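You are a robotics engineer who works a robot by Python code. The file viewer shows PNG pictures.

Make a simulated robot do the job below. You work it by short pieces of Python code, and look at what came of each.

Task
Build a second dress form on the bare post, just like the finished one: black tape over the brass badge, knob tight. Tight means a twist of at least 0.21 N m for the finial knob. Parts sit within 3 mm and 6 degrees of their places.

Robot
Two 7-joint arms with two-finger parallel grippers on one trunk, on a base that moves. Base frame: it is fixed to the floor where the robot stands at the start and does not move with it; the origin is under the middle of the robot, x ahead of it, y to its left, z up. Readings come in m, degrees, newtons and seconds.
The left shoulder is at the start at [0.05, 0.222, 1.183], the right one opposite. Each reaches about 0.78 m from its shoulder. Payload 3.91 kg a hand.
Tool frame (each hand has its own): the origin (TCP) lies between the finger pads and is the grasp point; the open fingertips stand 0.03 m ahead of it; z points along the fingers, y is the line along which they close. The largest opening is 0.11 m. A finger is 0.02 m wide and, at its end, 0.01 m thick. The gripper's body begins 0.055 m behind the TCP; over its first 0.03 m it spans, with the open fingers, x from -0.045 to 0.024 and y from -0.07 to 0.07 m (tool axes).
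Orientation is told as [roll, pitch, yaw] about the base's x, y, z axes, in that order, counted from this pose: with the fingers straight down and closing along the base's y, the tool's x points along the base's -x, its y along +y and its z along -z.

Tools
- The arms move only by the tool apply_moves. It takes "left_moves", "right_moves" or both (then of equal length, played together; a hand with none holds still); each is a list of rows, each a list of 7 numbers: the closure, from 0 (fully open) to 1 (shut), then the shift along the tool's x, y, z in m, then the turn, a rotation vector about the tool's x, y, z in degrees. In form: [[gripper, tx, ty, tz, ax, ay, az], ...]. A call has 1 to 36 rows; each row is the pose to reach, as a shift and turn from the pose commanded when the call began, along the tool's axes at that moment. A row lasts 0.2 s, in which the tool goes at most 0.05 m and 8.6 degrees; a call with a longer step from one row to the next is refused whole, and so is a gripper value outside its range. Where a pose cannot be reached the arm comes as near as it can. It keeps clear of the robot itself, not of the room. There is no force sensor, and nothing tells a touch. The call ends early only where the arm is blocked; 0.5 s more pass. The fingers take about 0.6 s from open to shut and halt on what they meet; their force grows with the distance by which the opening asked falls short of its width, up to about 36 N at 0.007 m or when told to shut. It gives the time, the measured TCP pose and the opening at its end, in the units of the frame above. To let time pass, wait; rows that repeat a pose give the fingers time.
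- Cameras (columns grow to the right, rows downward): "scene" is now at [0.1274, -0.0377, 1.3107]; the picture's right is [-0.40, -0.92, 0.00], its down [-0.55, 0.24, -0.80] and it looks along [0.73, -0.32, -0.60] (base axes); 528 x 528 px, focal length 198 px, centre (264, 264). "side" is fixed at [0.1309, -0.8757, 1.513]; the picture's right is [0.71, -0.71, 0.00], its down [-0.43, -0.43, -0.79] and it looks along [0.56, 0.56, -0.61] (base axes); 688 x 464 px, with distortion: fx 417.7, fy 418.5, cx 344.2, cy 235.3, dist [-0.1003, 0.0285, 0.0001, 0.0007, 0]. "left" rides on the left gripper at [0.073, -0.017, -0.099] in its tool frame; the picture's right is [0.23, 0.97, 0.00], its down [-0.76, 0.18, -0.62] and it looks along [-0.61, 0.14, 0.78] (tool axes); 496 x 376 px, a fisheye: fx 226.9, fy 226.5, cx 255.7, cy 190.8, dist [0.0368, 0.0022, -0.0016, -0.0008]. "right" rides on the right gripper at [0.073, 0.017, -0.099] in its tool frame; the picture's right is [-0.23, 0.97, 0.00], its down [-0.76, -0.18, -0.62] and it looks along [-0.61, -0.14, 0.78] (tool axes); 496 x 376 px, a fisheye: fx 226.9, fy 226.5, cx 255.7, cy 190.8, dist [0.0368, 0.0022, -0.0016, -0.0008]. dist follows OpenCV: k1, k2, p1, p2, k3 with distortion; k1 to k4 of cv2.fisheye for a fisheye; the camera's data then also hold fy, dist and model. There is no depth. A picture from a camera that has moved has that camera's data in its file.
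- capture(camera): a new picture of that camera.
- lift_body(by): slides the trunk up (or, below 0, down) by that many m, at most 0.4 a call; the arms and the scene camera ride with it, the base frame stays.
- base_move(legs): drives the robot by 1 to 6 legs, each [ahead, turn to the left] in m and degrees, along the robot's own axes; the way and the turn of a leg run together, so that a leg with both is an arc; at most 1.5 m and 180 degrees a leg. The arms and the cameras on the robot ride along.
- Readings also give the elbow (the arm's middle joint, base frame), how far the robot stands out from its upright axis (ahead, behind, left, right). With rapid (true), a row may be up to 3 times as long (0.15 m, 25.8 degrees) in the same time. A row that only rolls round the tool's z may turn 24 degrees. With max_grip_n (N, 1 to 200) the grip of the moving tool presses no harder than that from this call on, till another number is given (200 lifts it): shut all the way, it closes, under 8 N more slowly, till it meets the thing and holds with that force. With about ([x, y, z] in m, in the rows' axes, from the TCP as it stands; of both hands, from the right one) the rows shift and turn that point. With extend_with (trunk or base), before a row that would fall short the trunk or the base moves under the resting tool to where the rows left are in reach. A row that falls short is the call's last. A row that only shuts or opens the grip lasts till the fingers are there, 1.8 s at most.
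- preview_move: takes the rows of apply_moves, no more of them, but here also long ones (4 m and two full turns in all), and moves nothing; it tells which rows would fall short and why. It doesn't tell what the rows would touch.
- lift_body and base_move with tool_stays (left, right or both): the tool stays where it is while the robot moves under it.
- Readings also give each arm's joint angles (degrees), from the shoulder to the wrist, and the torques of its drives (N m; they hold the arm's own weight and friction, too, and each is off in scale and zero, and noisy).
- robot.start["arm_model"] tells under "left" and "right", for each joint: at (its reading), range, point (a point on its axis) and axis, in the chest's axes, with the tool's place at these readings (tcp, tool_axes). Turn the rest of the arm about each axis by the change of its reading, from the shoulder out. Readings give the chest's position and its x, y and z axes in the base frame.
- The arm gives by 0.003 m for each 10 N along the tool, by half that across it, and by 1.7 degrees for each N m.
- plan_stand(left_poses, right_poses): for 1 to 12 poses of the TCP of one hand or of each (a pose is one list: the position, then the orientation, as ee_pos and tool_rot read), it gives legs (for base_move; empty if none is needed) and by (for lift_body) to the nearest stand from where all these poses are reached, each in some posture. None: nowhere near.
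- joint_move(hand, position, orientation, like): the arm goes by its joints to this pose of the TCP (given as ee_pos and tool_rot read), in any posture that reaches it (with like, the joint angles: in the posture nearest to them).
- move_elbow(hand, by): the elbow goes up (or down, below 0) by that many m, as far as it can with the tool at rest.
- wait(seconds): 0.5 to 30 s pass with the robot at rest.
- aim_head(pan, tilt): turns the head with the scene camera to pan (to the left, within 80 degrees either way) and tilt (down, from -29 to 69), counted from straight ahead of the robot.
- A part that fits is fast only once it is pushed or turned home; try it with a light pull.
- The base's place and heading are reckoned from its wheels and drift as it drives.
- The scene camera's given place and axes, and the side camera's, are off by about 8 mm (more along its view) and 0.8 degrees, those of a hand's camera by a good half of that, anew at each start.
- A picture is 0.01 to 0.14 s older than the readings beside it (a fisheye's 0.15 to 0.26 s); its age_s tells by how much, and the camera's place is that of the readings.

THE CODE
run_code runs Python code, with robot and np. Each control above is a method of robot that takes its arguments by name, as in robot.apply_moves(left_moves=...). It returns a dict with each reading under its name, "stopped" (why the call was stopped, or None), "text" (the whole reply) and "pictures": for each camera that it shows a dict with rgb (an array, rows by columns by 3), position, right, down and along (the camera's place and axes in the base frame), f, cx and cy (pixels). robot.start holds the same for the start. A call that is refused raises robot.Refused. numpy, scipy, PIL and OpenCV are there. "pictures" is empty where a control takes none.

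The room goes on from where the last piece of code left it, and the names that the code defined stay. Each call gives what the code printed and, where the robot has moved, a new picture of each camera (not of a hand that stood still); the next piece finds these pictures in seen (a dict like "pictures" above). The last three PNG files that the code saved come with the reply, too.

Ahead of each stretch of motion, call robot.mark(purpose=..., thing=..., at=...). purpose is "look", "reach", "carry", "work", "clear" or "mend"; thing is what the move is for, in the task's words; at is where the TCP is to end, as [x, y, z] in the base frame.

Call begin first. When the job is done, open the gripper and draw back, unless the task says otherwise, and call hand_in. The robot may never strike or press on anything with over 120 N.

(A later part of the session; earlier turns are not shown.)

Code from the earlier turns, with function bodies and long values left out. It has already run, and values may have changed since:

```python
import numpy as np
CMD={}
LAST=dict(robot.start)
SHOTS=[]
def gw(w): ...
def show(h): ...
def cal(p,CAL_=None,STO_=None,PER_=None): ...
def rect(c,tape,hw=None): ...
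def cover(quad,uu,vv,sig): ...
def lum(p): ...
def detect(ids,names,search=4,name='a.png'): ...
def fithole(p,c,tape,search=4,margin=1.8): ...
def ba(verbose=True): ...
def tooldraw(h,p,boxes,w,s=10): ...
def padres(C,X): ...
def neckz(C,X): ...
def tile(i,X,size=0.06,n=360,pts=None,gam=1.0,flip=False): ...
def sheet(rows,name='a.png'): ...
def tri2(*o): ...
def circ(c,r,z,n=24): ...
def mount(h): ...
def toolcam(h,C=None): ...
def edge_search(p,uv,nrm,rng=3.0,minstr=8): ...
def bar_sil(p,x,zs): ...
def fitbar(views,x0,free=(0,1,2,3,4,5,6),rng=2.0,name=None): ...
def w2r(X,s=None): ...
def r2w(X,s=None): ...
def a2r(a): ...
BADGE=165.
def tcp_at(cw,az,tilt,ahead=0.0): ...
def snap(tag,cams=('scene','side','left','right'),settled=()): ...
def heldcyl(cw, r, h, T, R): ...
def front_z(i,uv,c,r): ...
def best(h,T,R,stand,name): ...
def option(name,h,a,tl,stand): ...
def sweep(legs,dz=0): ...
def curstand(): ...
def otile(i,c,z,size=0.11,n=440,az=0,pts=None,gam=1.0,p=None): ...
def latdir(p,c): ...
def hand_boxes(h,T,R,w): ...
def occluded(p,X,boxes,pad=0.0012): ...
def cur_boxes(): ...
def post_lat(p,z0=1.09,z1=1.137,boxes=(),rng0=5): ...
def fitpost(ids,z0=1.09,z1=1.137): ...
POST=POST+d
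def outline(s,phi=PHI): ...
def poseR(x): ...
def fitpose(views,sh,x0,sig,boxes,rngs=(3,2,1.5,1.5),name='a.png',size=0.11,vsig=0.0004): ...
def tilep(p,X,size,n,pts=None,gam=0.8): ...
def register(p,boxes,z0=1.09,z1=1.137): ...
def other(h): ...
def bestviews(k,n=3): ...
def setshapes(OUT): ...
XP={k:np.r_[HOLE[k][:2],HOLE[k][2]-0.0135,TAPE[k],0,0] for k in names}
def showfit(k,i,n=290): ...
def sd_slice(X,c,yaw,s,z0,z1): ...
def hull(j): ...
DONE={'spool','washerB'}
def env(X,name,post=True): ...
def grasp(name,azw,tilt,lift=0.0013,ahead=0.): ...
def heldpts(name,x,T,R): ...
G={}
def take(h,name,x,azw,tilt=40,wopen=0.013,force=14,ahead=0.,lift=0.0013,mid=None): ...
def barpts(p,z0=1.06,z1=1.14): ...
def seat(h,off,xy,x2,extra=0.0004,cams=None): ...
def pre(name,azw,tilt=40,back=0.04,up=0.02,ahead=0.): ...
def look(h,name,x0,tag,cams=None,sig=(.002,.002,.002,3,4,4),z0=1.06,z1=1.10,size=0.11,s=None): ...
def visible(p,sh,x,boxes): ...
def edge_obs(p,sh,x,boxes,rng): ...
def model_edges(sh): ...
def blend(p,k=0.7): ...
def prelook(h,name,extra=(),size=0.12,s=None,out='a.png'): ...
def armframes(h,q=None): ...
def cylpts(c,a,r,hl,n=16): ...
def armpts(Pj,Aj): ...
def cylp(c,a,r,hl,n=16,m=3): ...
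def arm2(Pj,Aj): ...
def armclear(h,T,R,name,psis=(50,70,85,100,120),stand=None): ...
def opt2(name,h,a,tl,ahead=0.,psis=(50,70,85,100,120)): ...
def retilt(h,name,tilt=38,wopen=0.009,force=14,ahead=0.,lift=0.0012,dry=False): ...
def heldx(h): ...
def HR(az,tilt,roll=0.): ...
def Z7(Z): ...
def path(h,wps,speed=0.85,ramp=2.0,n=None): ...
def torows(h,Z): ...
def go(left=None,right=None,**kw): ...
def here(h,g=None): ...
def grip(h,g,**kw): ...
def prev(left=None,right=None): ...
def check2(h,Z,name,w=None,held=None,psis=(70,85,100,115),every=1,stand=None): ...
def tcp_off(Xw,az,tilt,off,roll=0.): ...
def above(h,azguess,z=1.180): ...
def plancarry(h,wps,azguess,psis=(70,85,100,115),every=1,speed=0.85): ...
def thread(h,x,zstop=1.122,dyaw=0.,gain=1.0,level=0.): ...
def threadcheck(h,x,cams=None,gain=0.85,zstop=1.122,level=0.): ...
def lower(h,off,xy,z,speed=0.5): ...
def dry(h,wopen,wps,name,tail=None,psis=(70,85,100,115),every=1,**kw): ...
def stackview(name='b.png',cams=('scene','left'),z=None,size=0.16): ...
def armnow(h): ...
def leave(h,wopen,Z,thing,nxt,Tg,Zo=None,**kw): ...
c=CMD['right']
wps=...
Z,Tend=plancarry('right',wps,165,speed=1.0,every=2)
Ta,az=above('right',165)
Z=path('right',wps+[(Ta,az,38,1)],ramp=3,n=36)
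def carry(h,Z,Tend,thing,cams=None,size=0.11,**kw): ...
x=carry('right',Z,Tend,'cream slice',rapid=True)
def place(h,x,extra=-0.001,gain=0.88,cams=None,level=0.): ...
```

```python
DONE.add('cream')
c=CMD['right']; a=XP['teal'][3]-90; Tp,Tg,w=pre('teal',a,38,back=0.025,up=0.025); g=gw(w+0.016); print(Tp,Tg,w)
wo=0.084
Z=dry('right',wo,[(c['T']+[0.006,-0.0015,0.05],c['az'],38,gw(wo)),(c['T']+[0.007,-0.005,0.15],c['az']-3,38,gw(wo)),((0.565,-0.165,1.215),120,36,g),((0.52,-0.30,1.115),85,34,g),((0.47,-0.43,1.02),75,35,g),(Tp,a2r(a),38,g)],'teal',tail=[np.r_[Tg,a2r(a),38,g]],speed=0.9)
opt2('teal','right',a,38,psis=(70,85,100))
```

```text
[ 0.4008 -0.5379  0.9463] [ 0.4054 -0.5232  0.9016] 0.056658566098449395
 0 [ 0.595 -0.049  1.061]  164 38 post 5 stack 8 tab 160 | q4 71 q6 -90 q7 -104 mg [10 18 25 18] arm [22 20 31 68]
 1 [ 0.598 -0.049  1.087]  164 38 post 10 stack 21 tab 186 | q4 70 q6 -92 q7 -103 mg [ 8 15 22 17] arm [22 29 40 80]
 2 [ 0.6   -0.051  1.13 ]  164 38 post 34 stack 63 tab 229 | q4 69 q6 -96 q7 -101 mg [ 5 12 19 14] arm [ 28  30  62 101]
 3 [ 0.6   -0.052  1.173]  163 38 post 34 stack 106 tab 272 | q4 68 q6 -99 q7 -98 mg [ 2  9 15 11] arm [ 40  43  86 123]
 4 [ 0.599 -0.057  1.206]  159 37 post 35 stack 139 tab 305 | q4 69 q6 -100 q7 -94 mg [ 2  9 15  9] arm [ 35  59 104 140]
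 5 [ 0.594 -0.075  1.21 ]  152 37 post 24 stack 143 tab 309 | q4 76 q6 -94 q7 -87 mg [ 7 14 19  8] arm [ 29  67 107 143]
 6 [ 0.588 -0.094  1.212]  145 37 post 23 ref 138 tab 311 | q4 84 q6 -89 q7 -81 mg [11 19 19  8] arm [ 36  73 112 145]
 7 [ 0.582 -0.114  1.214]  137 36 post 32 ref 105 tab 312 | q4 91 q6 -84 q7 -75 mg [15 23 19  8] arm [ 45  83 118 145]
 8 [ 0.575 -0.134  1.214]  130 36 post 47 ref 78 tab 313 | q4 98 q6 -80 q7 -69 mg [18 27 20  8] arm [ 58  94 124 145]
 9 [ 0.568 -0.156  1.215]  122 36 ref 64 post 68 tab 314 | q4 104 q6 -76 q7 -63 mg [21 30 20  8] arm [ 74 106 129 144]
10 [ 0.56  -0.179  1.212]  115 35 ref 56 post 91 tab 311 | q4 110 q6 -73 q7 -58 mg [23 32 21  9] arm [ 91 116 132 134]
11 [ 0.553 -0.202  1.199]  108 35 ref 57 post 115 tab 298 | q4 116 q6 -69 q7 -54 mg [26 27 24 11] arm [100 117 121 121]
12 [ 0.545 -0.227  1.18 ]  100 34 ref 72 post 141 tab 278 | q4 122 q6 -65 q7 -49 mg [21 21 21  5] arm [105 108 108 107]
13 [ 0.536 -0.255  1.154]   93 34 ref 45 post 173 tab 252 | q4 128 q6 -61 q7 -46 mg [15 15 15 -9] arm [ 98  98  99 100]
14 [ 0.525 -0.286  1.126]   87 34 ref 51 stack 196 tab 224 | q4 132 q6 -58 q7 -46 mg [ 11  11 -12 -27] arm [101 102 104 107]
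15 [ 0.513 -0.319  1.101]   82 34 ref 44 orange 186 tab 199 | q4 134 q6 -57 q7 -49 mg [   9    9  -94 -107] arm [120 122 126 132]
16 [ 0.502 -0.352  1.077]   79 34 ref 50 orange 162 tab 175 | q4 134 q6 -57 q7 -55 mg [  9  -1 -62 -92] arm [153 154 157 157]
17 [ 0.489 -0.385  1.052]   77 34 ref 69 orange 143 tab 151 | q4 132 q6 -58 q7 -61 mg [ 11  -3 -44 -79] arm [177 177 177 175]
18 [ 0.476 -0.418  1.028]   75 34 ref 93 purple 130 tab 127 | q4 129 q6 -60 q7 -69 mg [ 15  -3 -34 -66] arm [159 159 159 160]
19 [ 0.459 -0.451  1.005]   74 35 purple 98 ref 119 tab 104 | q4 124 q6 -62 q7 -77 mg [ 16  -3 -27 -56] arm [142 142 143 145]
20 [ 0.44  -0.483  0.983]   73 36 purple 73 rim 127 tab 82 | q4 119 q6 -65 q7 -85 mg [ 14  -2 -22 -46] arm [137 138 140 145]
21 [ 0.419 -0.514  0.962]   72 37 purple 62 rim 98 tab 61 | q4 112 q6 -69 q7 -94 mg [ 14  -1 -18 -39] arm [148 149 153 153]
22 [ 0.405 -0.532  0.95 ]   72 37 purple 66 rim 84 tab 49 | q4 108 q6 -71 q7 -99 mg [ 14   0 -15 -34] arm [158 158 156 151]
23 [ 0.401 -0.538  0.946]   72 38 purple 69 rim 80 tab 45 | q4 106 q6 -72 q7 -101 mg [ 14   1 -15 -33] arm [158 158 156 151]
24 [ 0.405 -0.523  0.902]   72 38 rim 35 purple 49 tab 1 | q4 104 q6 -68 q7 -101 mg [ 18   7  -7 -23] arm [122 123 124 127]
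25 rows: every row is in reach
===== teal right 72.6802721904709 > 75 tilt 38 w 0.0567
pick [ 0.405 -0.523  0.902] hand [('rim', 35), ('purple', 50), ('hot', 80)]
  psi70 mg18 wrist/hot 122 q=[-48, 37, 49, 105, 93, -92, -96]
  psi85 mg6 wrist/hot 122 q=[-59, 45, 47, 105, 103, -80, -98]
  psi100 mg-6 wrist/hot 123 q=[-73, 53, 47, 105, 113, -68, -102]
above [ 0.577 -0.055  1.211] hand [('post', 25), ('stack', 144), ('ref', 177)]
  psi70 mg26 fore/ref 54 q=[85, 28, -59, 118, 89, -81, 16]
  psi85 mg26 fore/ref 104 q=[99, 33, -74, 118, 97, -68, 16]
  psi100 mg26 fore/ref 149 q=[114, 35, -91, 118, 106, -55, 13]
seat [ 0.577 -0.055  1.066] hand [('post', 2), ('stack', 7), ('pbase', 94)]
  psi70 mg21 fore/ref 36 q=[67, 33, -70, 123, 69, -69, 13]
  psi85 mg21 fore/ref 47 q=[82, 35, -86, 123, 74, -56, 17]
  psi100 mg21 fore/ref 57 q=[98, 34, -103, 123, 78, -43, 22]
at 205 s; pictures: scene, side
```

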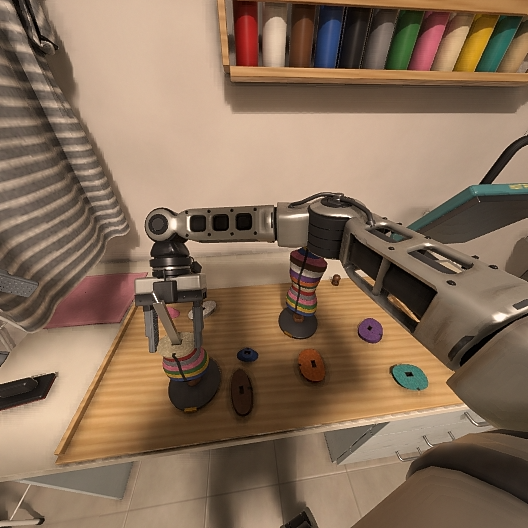

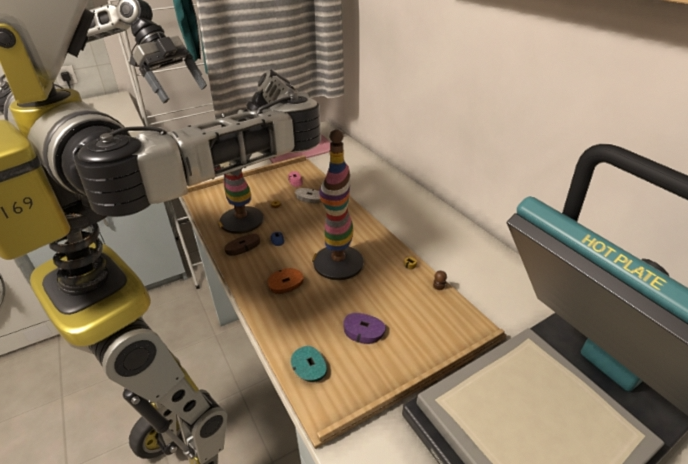

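```python
leave('right',wo,Z,'cream slice','teal slice',Tg)
x,s=prelook('right','teal'); print(x,XP['teal'])
stackview();
```

```text
right at [ 0.5904 -0.0474  1.0513] az,tilt [165.2  38.2] err mm [-2.8  1.  -1.3] rot [-0.18  0.25  0.19] w 0.0845 q [87.7, 9.8, -93.7, 72.3, 126.6, -92.9, -101.0] elbow [0.564, -0.33, 1.2235] chest [0.209, -0.0899, 1.2373]
right at [ 0.4013 -0.5375  0.9466] az,tilt [72.8 38.2] err mm [0.5 0.4 0.3] rot [0.24 0.09 0.1 ] w 0.0731 q [95.8, 126.3, -119.9, 106.3, 119.9, -70.6, -102.8] elbow [0.1148, -0.5644, 1.2146] chest [0.2093, -0.0885, 1.2374]
right #149 TCP by camera data - cmd mm [ 0.6 -0.1  0.8] [ 0.25 -0.05  0.02]
fit-x0: mm [-1.8  1.1 -0. ] deg [ 0.3  0.  -0. ] sd [0.7 0.7 0.3] [0.7 0.2 0.2] [(149, 111, 0.17)]
[  0.4098  -0.5139   0.8707 162.9369   0.0301  -0.0391] [  0.4116  -0.515    0.8707 162.6803   0.       0.    ]
left #151 TCP by camera data - cmd mm [1.3 0.1 0.2] [ 0.12 -0.17 -0.38]
at 211 s; pictures: scene, right, side, a.png, b.png
```

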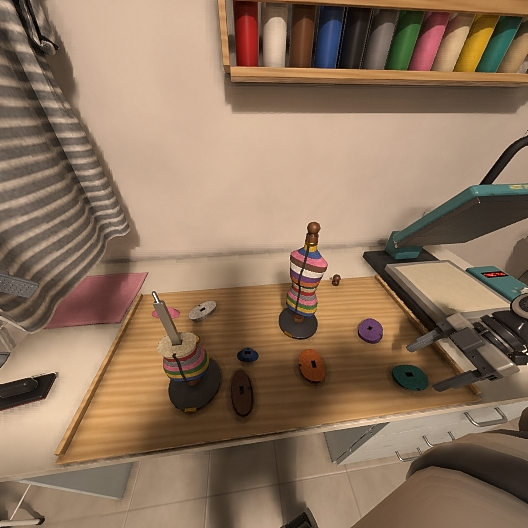

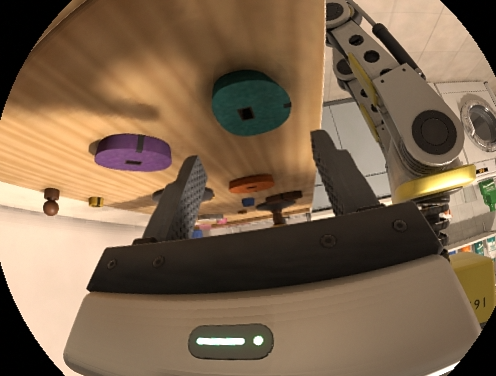

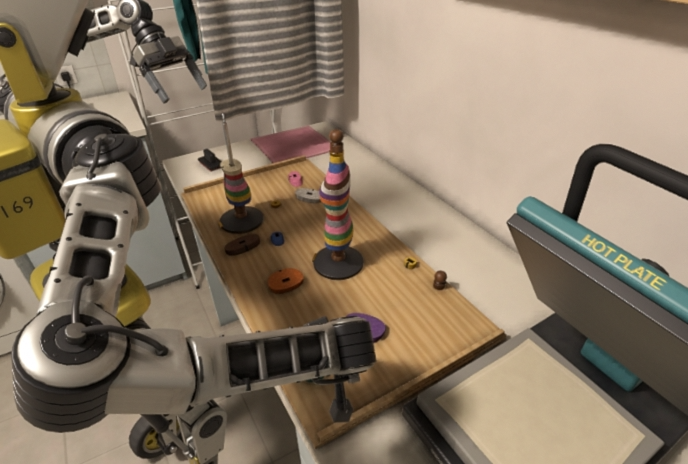

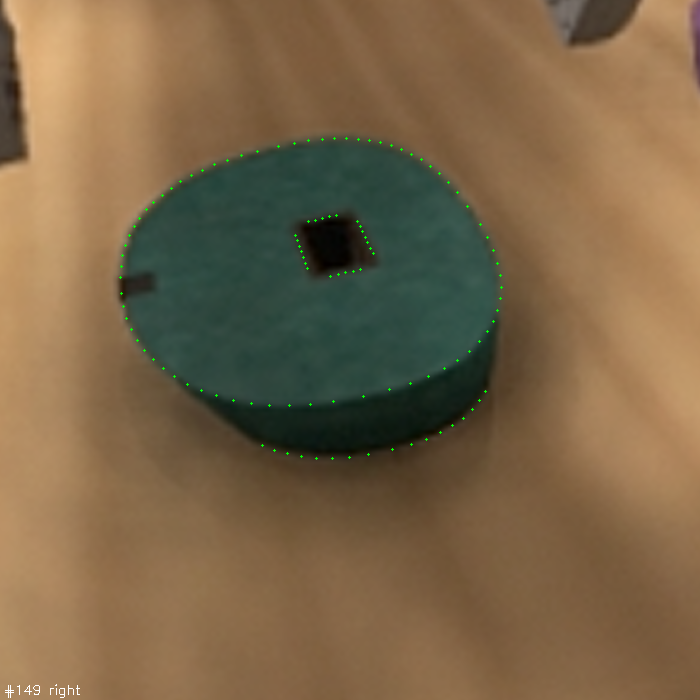

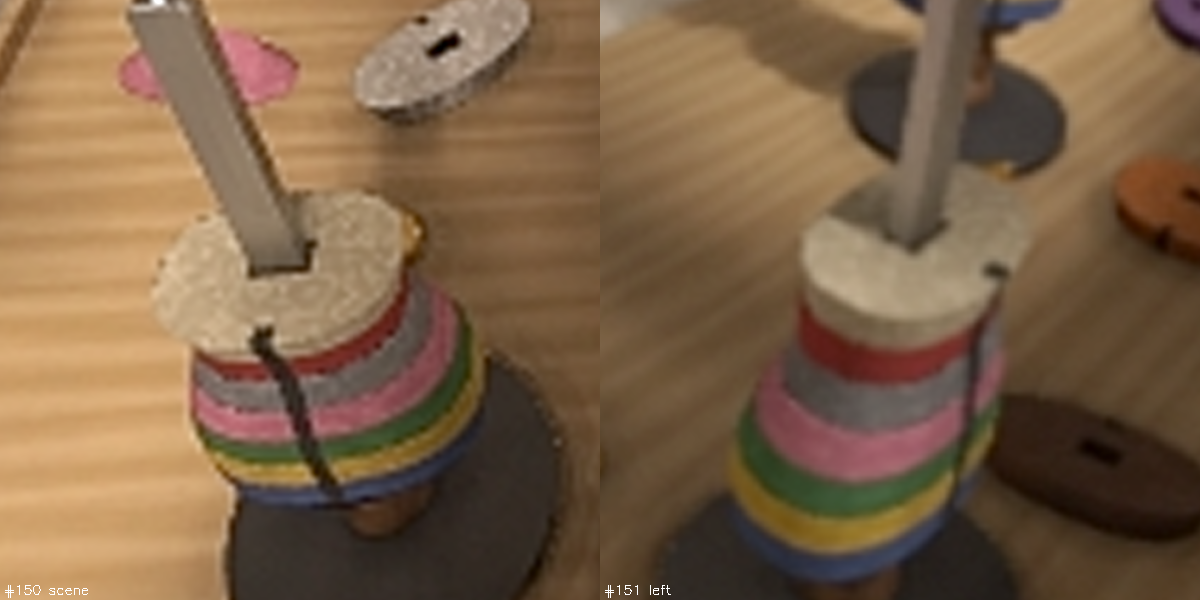

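```python
take('right','teal',x,x[3]-90,tilt=38,wopen=0.013,force=14,lift=0.0025,ahead=0.002)
c=CMD['right']
Z,Tend=plancarry('right',[(c['T']+[0.004,0.008,0.035],c['az'],38,1),((0.475,-0.42,1.025),74,36,1),((0.522,-0.30,1.11),75,36,1),((0.55,-0.17,1.20),75,38,1)],75,speed=0.85)
```

```text
right at [ 0.402  -0.5246  0.9021] az,tilt [72.9 38. ] err mm [-1.8 -0.3 -0.7] rot [ 0.02  0.08 -0.12] w 0.069 q [100.6, 123.9, -131.4, 104.4, 117.5, -63.6, -104.9] elbow [0.1285, -0.5693, 1.2003] chest [0.2082, -0.0877, 1.2403]
right at [ 0.4019 -0.5246  0.9022] az,tilt [72.9 38. ] err mm [-1.9 -0.3 -0.6] rot [ 0.02  0.08 -0.12] w 0.0558 q [100.5, 123.9, -131.4, 104.4, 117.5, -63.6, -104.8] elbow [0.1285, -0.5693, 1.2003] chest [0.2081, -0.0877, 1.2403]
expected width 0.0567
 0 [ 0.404 -0.523  0.91 ]   72 38 rim 43 purple 58 tab 9 held:purple 69 | q4 105 q6 -68 q7 -101 mg [ 18   6  -8 -24] arm [129 129 130 133]
 1 [ 0.406 -0.519  0.93 ]   72 38 purple 62 rim 63 tab 29 held:purple 69 | q4 108 q6 -69 q7 -99 mg [ 16   3 -11 -29] arm [143 144 144 147]
 2 [ 0.416 -0.504  0.959]   73 37 purple 68 rim 93 tab 58 held:purple 74 | q4 113 q6 -68 q7 -94 mg [ 14   0 -16 -37] arm [154 155 159 159]
 3 [ 0.436 -0.478  0.983]   73 37 purple 79 rim 126 tab 82 held:purple 83 | q4 119 q6 -65 q7 -86 mg [ 14  -2 -21 -45] arm [143 144 146 151]
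 4 [ 0.457 -0.449  1.004]   73 36 purple 100 ref 126 tab 103 held:purple 99 | q4 124 q6 -62 q7 -78 mg [ 15  -2 -26 -53] arm [144 145 146 148]
 5 [ 0.475 -0.419  1.025]   74 36 ref 99 purple 129 tab 124 held:ref 104 | q4 128 q6 -59 q7 -70 mg [ 15  -3 -31 -64] arm [158 158 158 159]
 6 [ 0.49  -0.389  1.049]   74 36 ref 77 orange 140 tab 147 held:ref 85 | q4 132 q6 -56 q7 -62 mg [ 12  -3 -40 -75] arm [179 179 179 177]
 7 [ 0.503 -0.357  1.071]   74 36 ref 53 orange 157 tab 170 held:ref 69 | q4 135 q6 -54 q7 -53 mg [  9  -2 -53 -87] arm [160 161 164 164]
 8 [ 0.515 -0.324  1.093]   74 36 ref 48 orange 179 tab 192 held:ref 64 | q4 136 q6 -52 q7 -44 mg [  7   3 -75 -99] arm [134 136 140 146]
 9 [ 0.524 -0.291  1.116]   75 36 ref 51 orange 202 tab 215 held:ref 70 | q4 137 q6 -51 q7 -35 mg [   6    6 -107 -111] arm [117 117 119 123]
10 [ 0.532 -0.26   1.142]   75 36 ref 60 stack 184 tab 241 held:ref 88 | q4 137 q6 -51 q7 -26 mg [  7   7  -7 -24] arm [117 117 117 118]
11 [ 0.538 -0.229  1.169]   75 37 ref 68 post 158 tab 268 held:ref 114 | q4 135 q6 -51 q7 -18 mg [ 8  8  8 -9] arm [128 128 128 128]
12 [ 0.545 -0.195  1.191]   75 37 ref 93 post 127 tab 290 held:post 102 | q4 133 q6 -51 q7 -10 mg [10 10 10  6] arm [133 144 143 143]
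13 [ 0.553 -0.157  1.202]   75 38 post 91 ref 122 tab 301 held:post 65 | q4 130 q6 -52 q7 -1 mg [14 14 14 14] arm [119 143 150 157]
14 [ 0.562 -0.117  1.208]   75 38 post 56 stack 146 tab 307 held:post 27 | q4 126 q6 -53 q7 5 mg [18 18 18 18] arm [ 95 131 160 175]
15 [ 0.57  -0.084  1.211]   75 38 post 36 stack 145 tab 310 held:post 14 | q4 122 q6 -54 q7 9 mg [22 22 22 22] arm [ 74 118 156 181]
16 [ 0.575 -0.064  1.212]   75 38 post 27 stack 145 tab 311 held:post 23 | q4 119 q6 -54 q7 11 mg [25 25 25 25] arm [ 61 110 153 184]
17 [ 0.576 -0.057  1.212]   75 38 post 26 stack 145 tab 311 held:post 23 | q4 118 q6 -54 q7 12 mg [26 26 26 26] arm [ 57 107 151 184]
 0 [ 0.576 -0.057  1.162]   75 38 post 18 stack 95 tab 261 | q4 121 q6 -50 q7 15 mg [22 22 22 22] arm [ 44  78 118 150]
 1 [ 0.576 -0.057  1.131]   75 38 post 18 stack 64 tab 230 | q4 123 q6 -47 q7 17 mg [21 21 21 21] arm [ 46  62  97 130]
 2 [ 0.576 -0.057  1.1  ]   75 38 post 9 stack 33 tab 199 | q4 123 q6 -45 q7 19 mg [20 20 20 20] arm [ 48  51  77 110]
 3 [ 0.576 -0.057  1.068]   75 38 stack 2 post 3 tab 167 | q4 123 q6 -42 q7 21 mg [21 21 21 21] arm [39 49 60 90]
22 rows: every row is in reach
at 214 s; pictures: scene, right, side
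```

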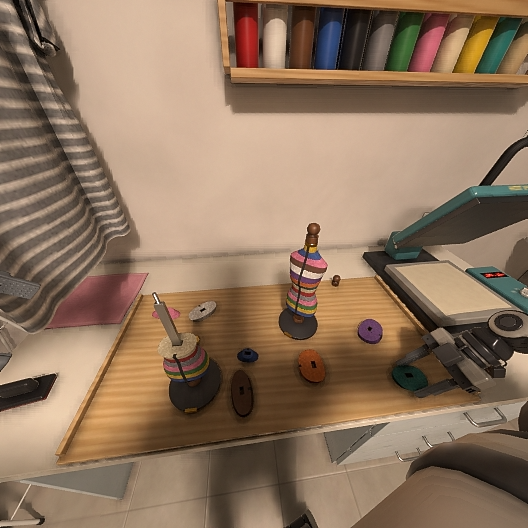

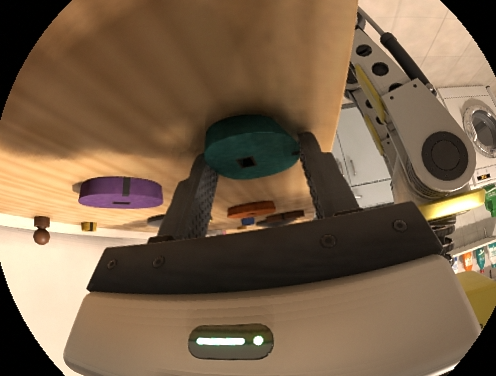

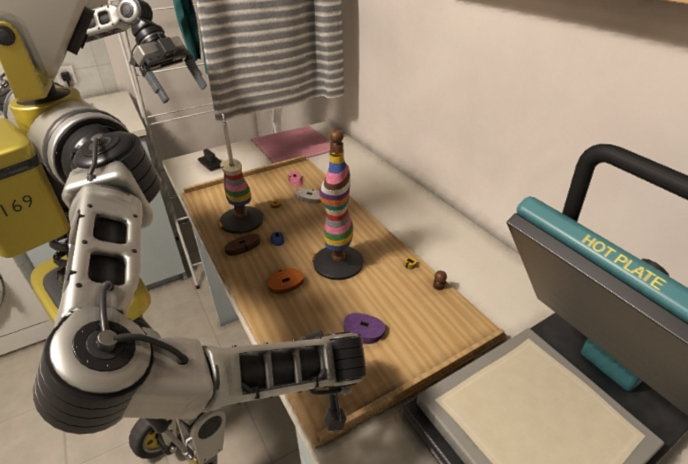

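```python
x=carry('right',Z,Tend,'teal slice'); print(x,((x[:2]-POST)*1000).round(1))
```

```text
right at [ 0.5751 -0.0569  1.2123] az,tilt [74.9 37.8] err mm [-1.2  0.2  0.2] rot [-0.19  0.05 -0.25] w 0.0558 q [113.6, 35.2, -90.6, 118.5, 105.0, -55.0, 13.3] elbow [0.5046, -0.4577, 1.3426] chest [0.2082, -0.0878, 1.2401]
right #152 TCP by camera data - cmd mm [ 0.3 -0.5 -1.5] [-0.07  0.03 -0.14]
left #154 TCP by camera data - cmd mm [ 1.3 -0.   0.1] [ 0.14 -0.17 -0.39]
  #152 right post off by 1.5 mm (dir 155), width +0.1
  #153 scene post off by -0.2 mm (dir 106), width +0.9
  #154 left not registered (np.float64(-0.0010416358959499925), array([0.9743, 0.2254, 0.    ]), np.float64(0.0021327221100804613))
fit-x0: mm [ 0.2 -0.4 -1.1] deg [ 0.2 -0.   0.1] sd [0.2 0.3 0.4] [0.9 0.2 0.3] [(152, 96, 0.2), (153, 50, 0.11), (154, 62, 0.31)]
[  0.5847  -0.0478   1.1789 165.1859  -0.014    0.1306] [ 1.7 -0.9]
at 218 s; pictures: scene, right, side, a.png
```

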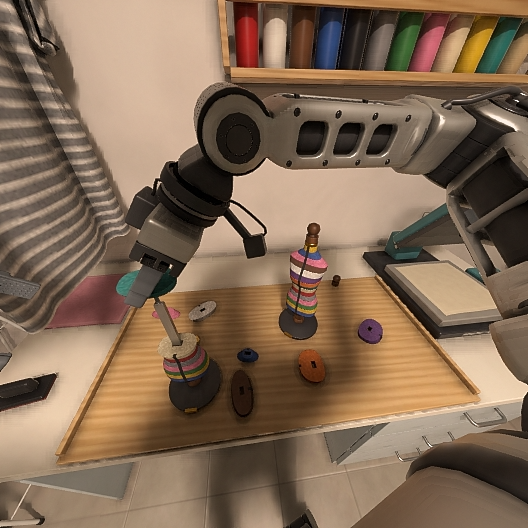

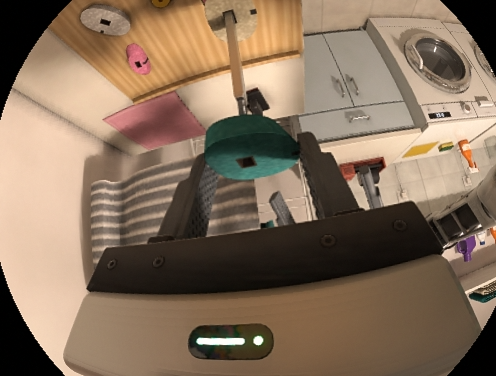

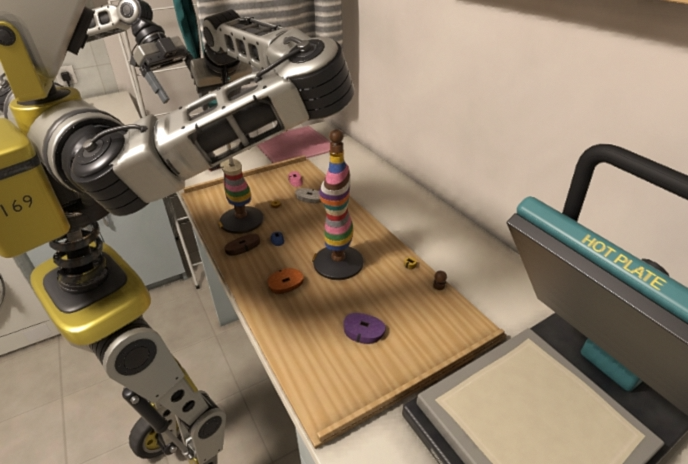

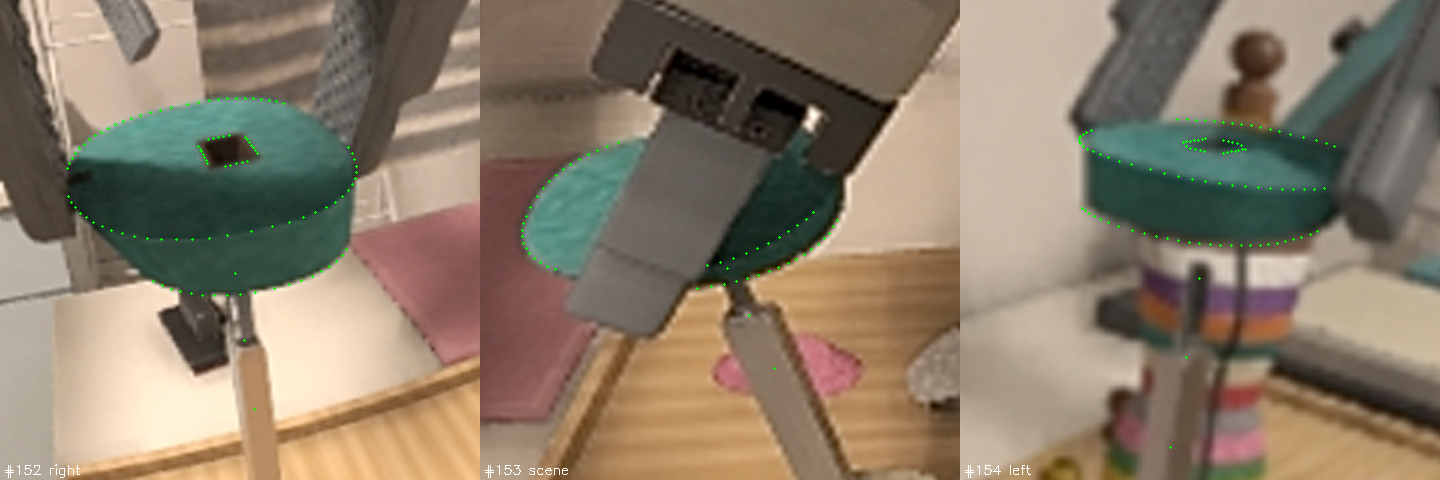

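```python
x[:2]=POST+[0.002,-0.0008]
off,xy,x2=place('right',x,extra=-0.001)
for a in (73.5,): opt2('orange','right',a,38,psis=(70,85,100))
opt2('orange','right',73.5,30,psis=(85,100))
opt2('orange','left',-106.5,38,psis=(70,85,100))
```

```text
right at [ 0.5735 -0.0571  1.1546] az,tilt [75.  37.8] err mm [-1.  -0.7 -0.6] rot [-0.19  0.05 -0.04] w 0.0558 q [109.4, 35.4, -96.6, 122.4, 95.6, -48.9, 16.9] elbow [0.5079, -0.4542, 1.3231] chest [0.2086, -0.0876, 1.2383]
right #155 TCP by camera data - cmd mm [ 0.8 -0.8 -1.2] [-0.14 -0.12 -0.04]
left #157 TCP by camera data - cmd mm [1.3 0.1 0.3] [ 0.13 -0.18 -0.38]
  #155 right post off by 1.0 mm (dir 154), width +0.2
  #156 scene post off by -0.2 mm (dir 106), width +0.9
  #157 left post off by -0.6 mm (dir 13), width +1.1
fit-x0: mm [-0.4 -0.4  1.9] deg [0.3 0.2 0.5] sd [0.2 0.3 0.4] [0.9 0.2 0.4] [(155, 82, 0.36), (156, 24, 0.2), (157, 85, 0.24)]
in [  0.5826  -0.0473   1.1239 165.2544   0.1599   0.4787] [-0.4 -0.4]
right at [ 0.5729 -0.056   1.0675] az,tilt [75.1 38. ] err mm [-1.7  0.2  0. ] rot [-0.    0.    0.06] w 0.0558 q [99.4, 34.3, -104.8, 123.8, 76.8, -41.8, 23.2] elbow [0.5251, -0.4482, 1.2808] chest [0.2071, -0.0885, 1.2408]
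right #158 TCP by camera data - cmd mm [ 1.2 -0.1 -0.5] [-0.11 -0.07 -0.05]
fit-x0: mm [-0.5 -0.4  0.7] deg [ 0.6 -0.5  0.3] sd [0.7 0.7 0.6] [1.2 0.3 0.4] [(158, 68, 0.23), (159, 25, 0.11)]
seat [  0.5824  -0.0473   1.036  165.578   -0.4921   0.2932]
{'wrist': {'post': 102, 'ref': 154}, 'fore': {'post': 148, 'ref': 64}, 'elbow': {'post': 375, 'ref': 110}, 'upper': {'post': 351, 'ref': 132}}
===== orange right 73.5 > 165 tilt 38 w 0.0778
pick [ 0.513 -0.328  0.902] hand [('ref', 18), ('teal', 50), ('purple', 71)]
  psi70 mg21 wrist/ref 115 q=[-26, 53, 4, 123, 79, -64, -56]
  psi85 mg21 wrist/ref 117 q=[-26, 66, -3, 123, 85, -51, -53]
  psi100 mg21 wrist/ref 117 q=[-19, 79, -18, 123, 91, -38, -53]
above [ 0.593 -0.048  1.211] hand [('post', 39), ('stack', 144), ('towel', 174)]
  psi70 mg0 elbow/ref 45 q=[91, 5, -66, 67, 123, -115, -85]
  psi85 mg6 elbow/ref 63 q=[99, 7, -80, 67, 133, -109, -91]
  psi100 mg11 elbow/ref 108 q=[107, 8, -93, 67, 144, -103, -97]
seat [ 0.593 -0.048  1.08 ] hand [('post', 5), ('stack', 17), ('pbase', 109)]
  psi70 mg8 fore/ref 22 q=[77, 8, -72, 72, 112, -106, -93]
  psi85 mg16 fore/ref 28 q=[86, 10, -86, 72, 123, -98, -97]
  psi100 mg23 elbow/ref 38 q=[95, 9, -100, 72, 134, -91, -103]
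===== orange right 73.5 > 165 tilt 30 w 0.0778
pick [ 0.515 -0.324  0.903] hand [('ref', 17), ('teal', 75), ('purple', 87)]
  psi85 mg17 wrist/ref 94 q=[-16, 69, -13, 126, 75, -55, -40]
  psi100 mg17 wrist/ref 91 q=[9, 81, -45, 126, 79, -42, -36]
above [ 0.589 -0.047  1.212] hand [('post', 39), ('stack', 144), ('towel', 174)]
  psi85 mg7 elbow/ref 71 q=[100, 8, -78, 72, 127, -107, -88]
  psi100 mg14 elbow/ref 120 q=[109, 9, -92, 72, 138, -100, -94]
seat [ 0.589 -0.047  1.081] hand [('post', 2), ('stack', 17), ('pbase', 109)]
  psi85 mg19 elbow/ref 29 q=[87, 11, -85, 79, 117, -96, -93]
  psi100 mg27 elbow/ref 47 q=[97, 11, -99, 79, 128, -88, -98]
===== orange left -106.5 > -15 tilt 38 w 0.0778
pick [ 0.52  -0.307  0.902] hand [('ref', 17), ('brown', 41), ('blueS', 50)]
  psi70 mg15 fore/stack -4 q=[60, -7, -93, 76, 79, -50, -31]
  psi85 mg14 fore/post 0 q=[69, -9, -104, 76, 90, -40, -29]
  psi100 mg11 fore/post -2 q=[77, -12, -114, 76, 103, -31, -31]
above [ 0.572 -0.043  1.211] hand [('post', 39), ('stack', 144), ('towel', 181)]
  psi70 mg0 fore/towel 83 q=[85, 20, -57, 130, 65, -114, 77]
  psi85 mg13 fore/towel 100 q=[98, 26, -69, 130, 73, -101, 82]
  psi100 mg13 fore/towel 123 q=[112, 30, -82, 130, 79, -88, 85]
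seat [ 0.572 -0.043  1.08 ] hand [('post', 10), ('stack', 17), ('pbase', 109)]
  psi70 mg8 wrist/post 101 q=[68, 26, -74, 136, 41, -103, 77]
  psi85 mg8 wrist/post 101 q=[84, 29, -87, 136, 48, -93, 88]
  psi100 mg8 wrist/post 101 q=[99, 28, -101, 136, 53, -82, 97]
at 221 s; pictures: scene, right, side, b.png, a.png
```

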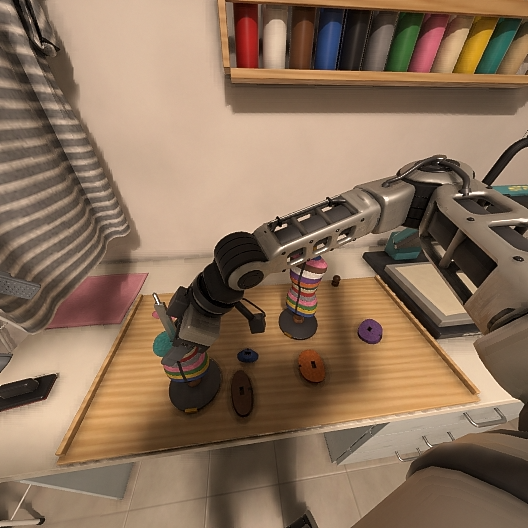

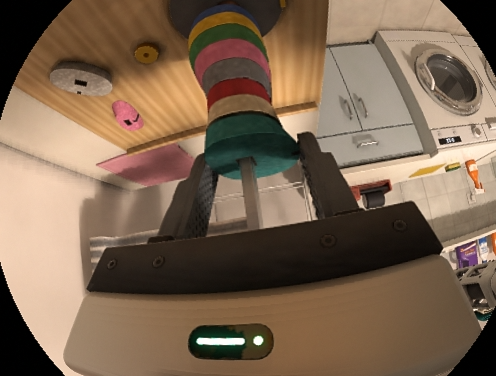

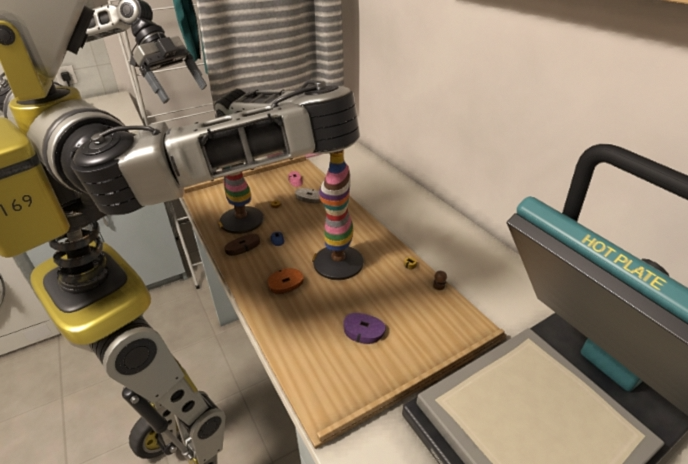

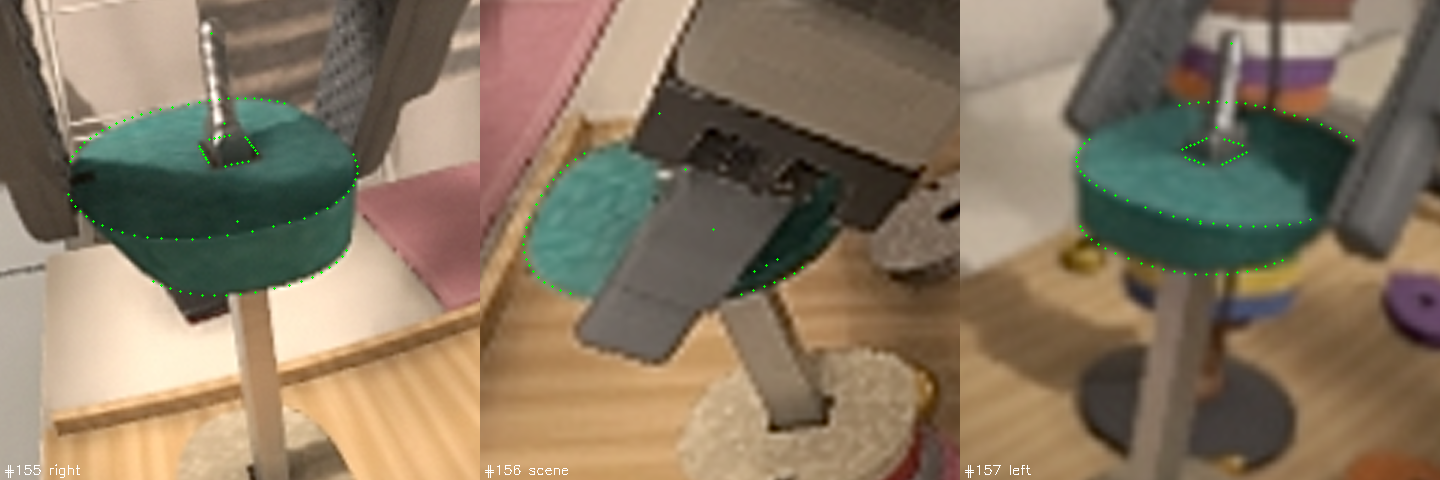

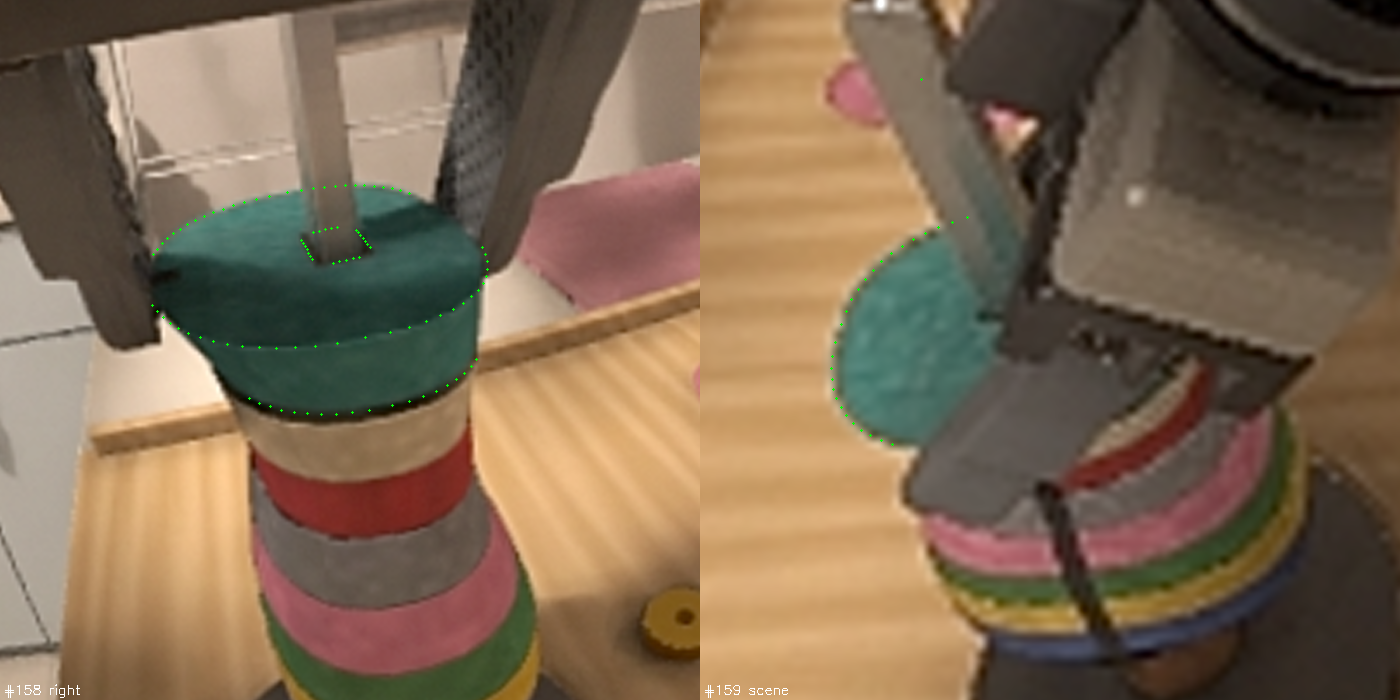

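```python
DONE.add('teal')
c=CMD['right']; a=XP['orange'][3]; Tp,Tg,w=pre('orange',a,38,back=0.02,up=0.03); g=gw(w+0.016); print(Tp,Tg,w)
wo=0.074
Z=dry('right',wo,[(c['T']-0.03*c['R'][:,2]+[0,-0.012,0],c['az'],37,gw(wo)),((0.535,-0.20,1.055),74,35,g),((0.513,-0.30,0.985),74,37,g),(Tp,a2r(a),38,g)],'orange',tail=[np.r_[Tg,a2r(a),38,g]],speed=0.8)
```

```text
[ 0.51   -0.3395  0.9474] [ 0.5135 -0.3277  0.9016] 0.07782309849155786
 0 [ 0.574 -0.061  1.073]   75 37 stack 7 post 8 tab 172 | q4 124 q6 -43 q7 21 mg [20 20 20 20] arm [42 51 64 94]
 1 [ 0.572 -0.076  1.088]   75 37 stack 14 post 26 tab 187 | q4 125 q6 -44 q7 18 mg [18 18 18 18] arm [ 53  57  74 101]
 2 [ 0.564 -0.11   1.088]   74 36 stack 29 post 48 tab 187 | q4 130 q6 -45 q7 13 mg [14 14 14 14] arm [70 71 82 99]
 3 [ 0.553 -0.143  1.079]   74 35 stack 52 post 78 tab 177 | q4 134 q6 -44 q7 10 mg [10 10 10 10] arm [85 85 88 95]
 4 [ 0.542 -0.175  1.066]   74 35 stack 82 ref 86 tab 165 | q4 137 q6 -44 q7 5 mg [6 6 6 6] arm [95 94 93 93]
 5 [ 0.533 -0.206  1.052]   74 35 ref 64 stack 113 tab 150 | q4 139 q6 -43 q7 -2 mg [4 4 4 3] arm [95 95 95 95]
 6 [ 0.526 -0.237  1.034]   74 35 ref 48 blueS 126 tab 133 | q4 140 q6 -41 q7 -11 mg [ 4  4  4 -8] arm [90 90 90 90]
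 7 [ 0.519 -0.265  1.014]   74 36 ref 44 blueS 120 tab 112 | q4 138 q6 -41 q7 -22 mg [  5   5   5 -20] arm [82 82 82 82]
 8 [ 0.514 -0.292  0.991]   74 36 ref 41 blueS 119 tab 90 | q4 136 q6 -40 q7 -34 mg [  8   8   8 -32] arm [87 86 86 87]
 9 [ 0.511 -0.319  0.968]   73 37 ref 41 blueS 125 tab 67 | q4 132 q6 -41 q7 -45 mg [ 12  12  11 -16] arm [110 109 110 112]
10 [ 0.51  -0.335  0.953]   73 37 ref 38 purple 107 tab 51 | q4 129 q6 -41 q7 -51 mg [15 15 12 -4] arm [121 121 121 121]
11 [ 0.51  -0.34   0.947]   73 37 ref 36 purple 100 tab 46 | q4 127 q6 -42 q7 -53 mg [16 16 13 -9] arm [124 124 124 122]
12 [ 0.513 -0.328  0.902]   73 38 ref 16 purple 71 tab 1 | q4 122 q6 -37 q7 -52 mg [21 21 21 20] arm [116 117 118 116]
13 rows: every row is in reach
at 221 s; pictures: scene, side
```

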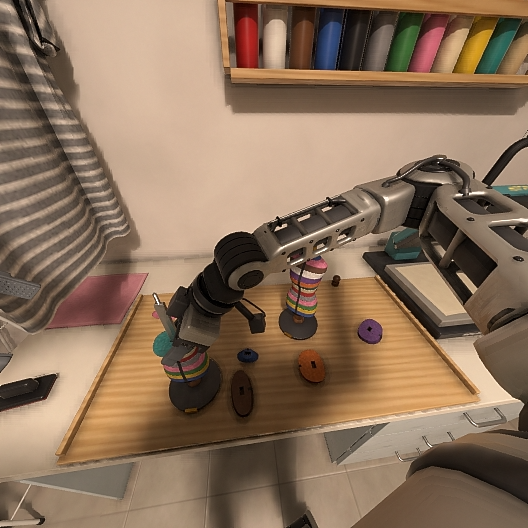

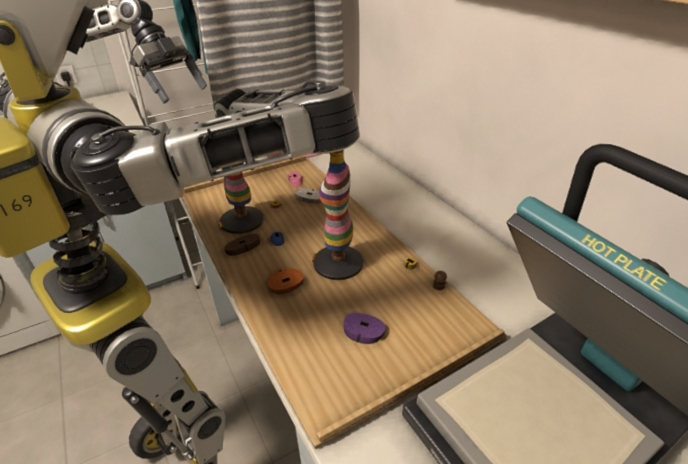

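```python
leave('right',wo,Z,'teal slice','orange slice',Tg)
x,s=prelook('right','orange'); print(x,XP['orange'])
stackview();
```

```text
right at [ 0.5728 -0.0561  1.0674] az,tilt [75.1 38. ] err mm [-1.8  0.1 -0.1] rot [-0.    0.    0.06] w 0.0737 q [99.3, 34.3, -104.8, 123.9, 76.8, -41.8, 23.2] elbow [0.5251, -0.4482, 1.2808] chest [0.2071, -0.0884, 1.2407]
right at [ 0.5076 -0.3388  0.9464] az,tilt [73.6 38. ] err mm [-2.4  0.7 -1. ] rot [0.02 0.08 0.03] w 0.0937 q [87.7, 94.6, -121.6, 128.7, 101.6, -35.6, -55.2] elbow [0.2714, -0.6083, 1.227] chest [0.2082, -0.0887, 1.2396]
right #160 TCP by camera data - cmd mm [-0.3  0.4 -1.7] [ 0.04 -0.1   0.02]
fit-x0: mm [-0.6  0.5  0. ] deg [ 0.6 -0.  -0. ] sd [0.7 0.8 0.3] [0.7 0.2 0.2] [(160, 89, 0.21)]
[ 0.5131 -0.32    0.8708 74.1329 -0.0344 -0.0167] [ 0.5137 -0.3205  0.8707 73.4892  0.      0.    ]
left #162 TCP by camera data - cmd mm [ 1.3 -0.   0.3] [ 0.13 -0.18 -0.39]
at 225 s; pictures: scene, right, side, a.png, b.png
```

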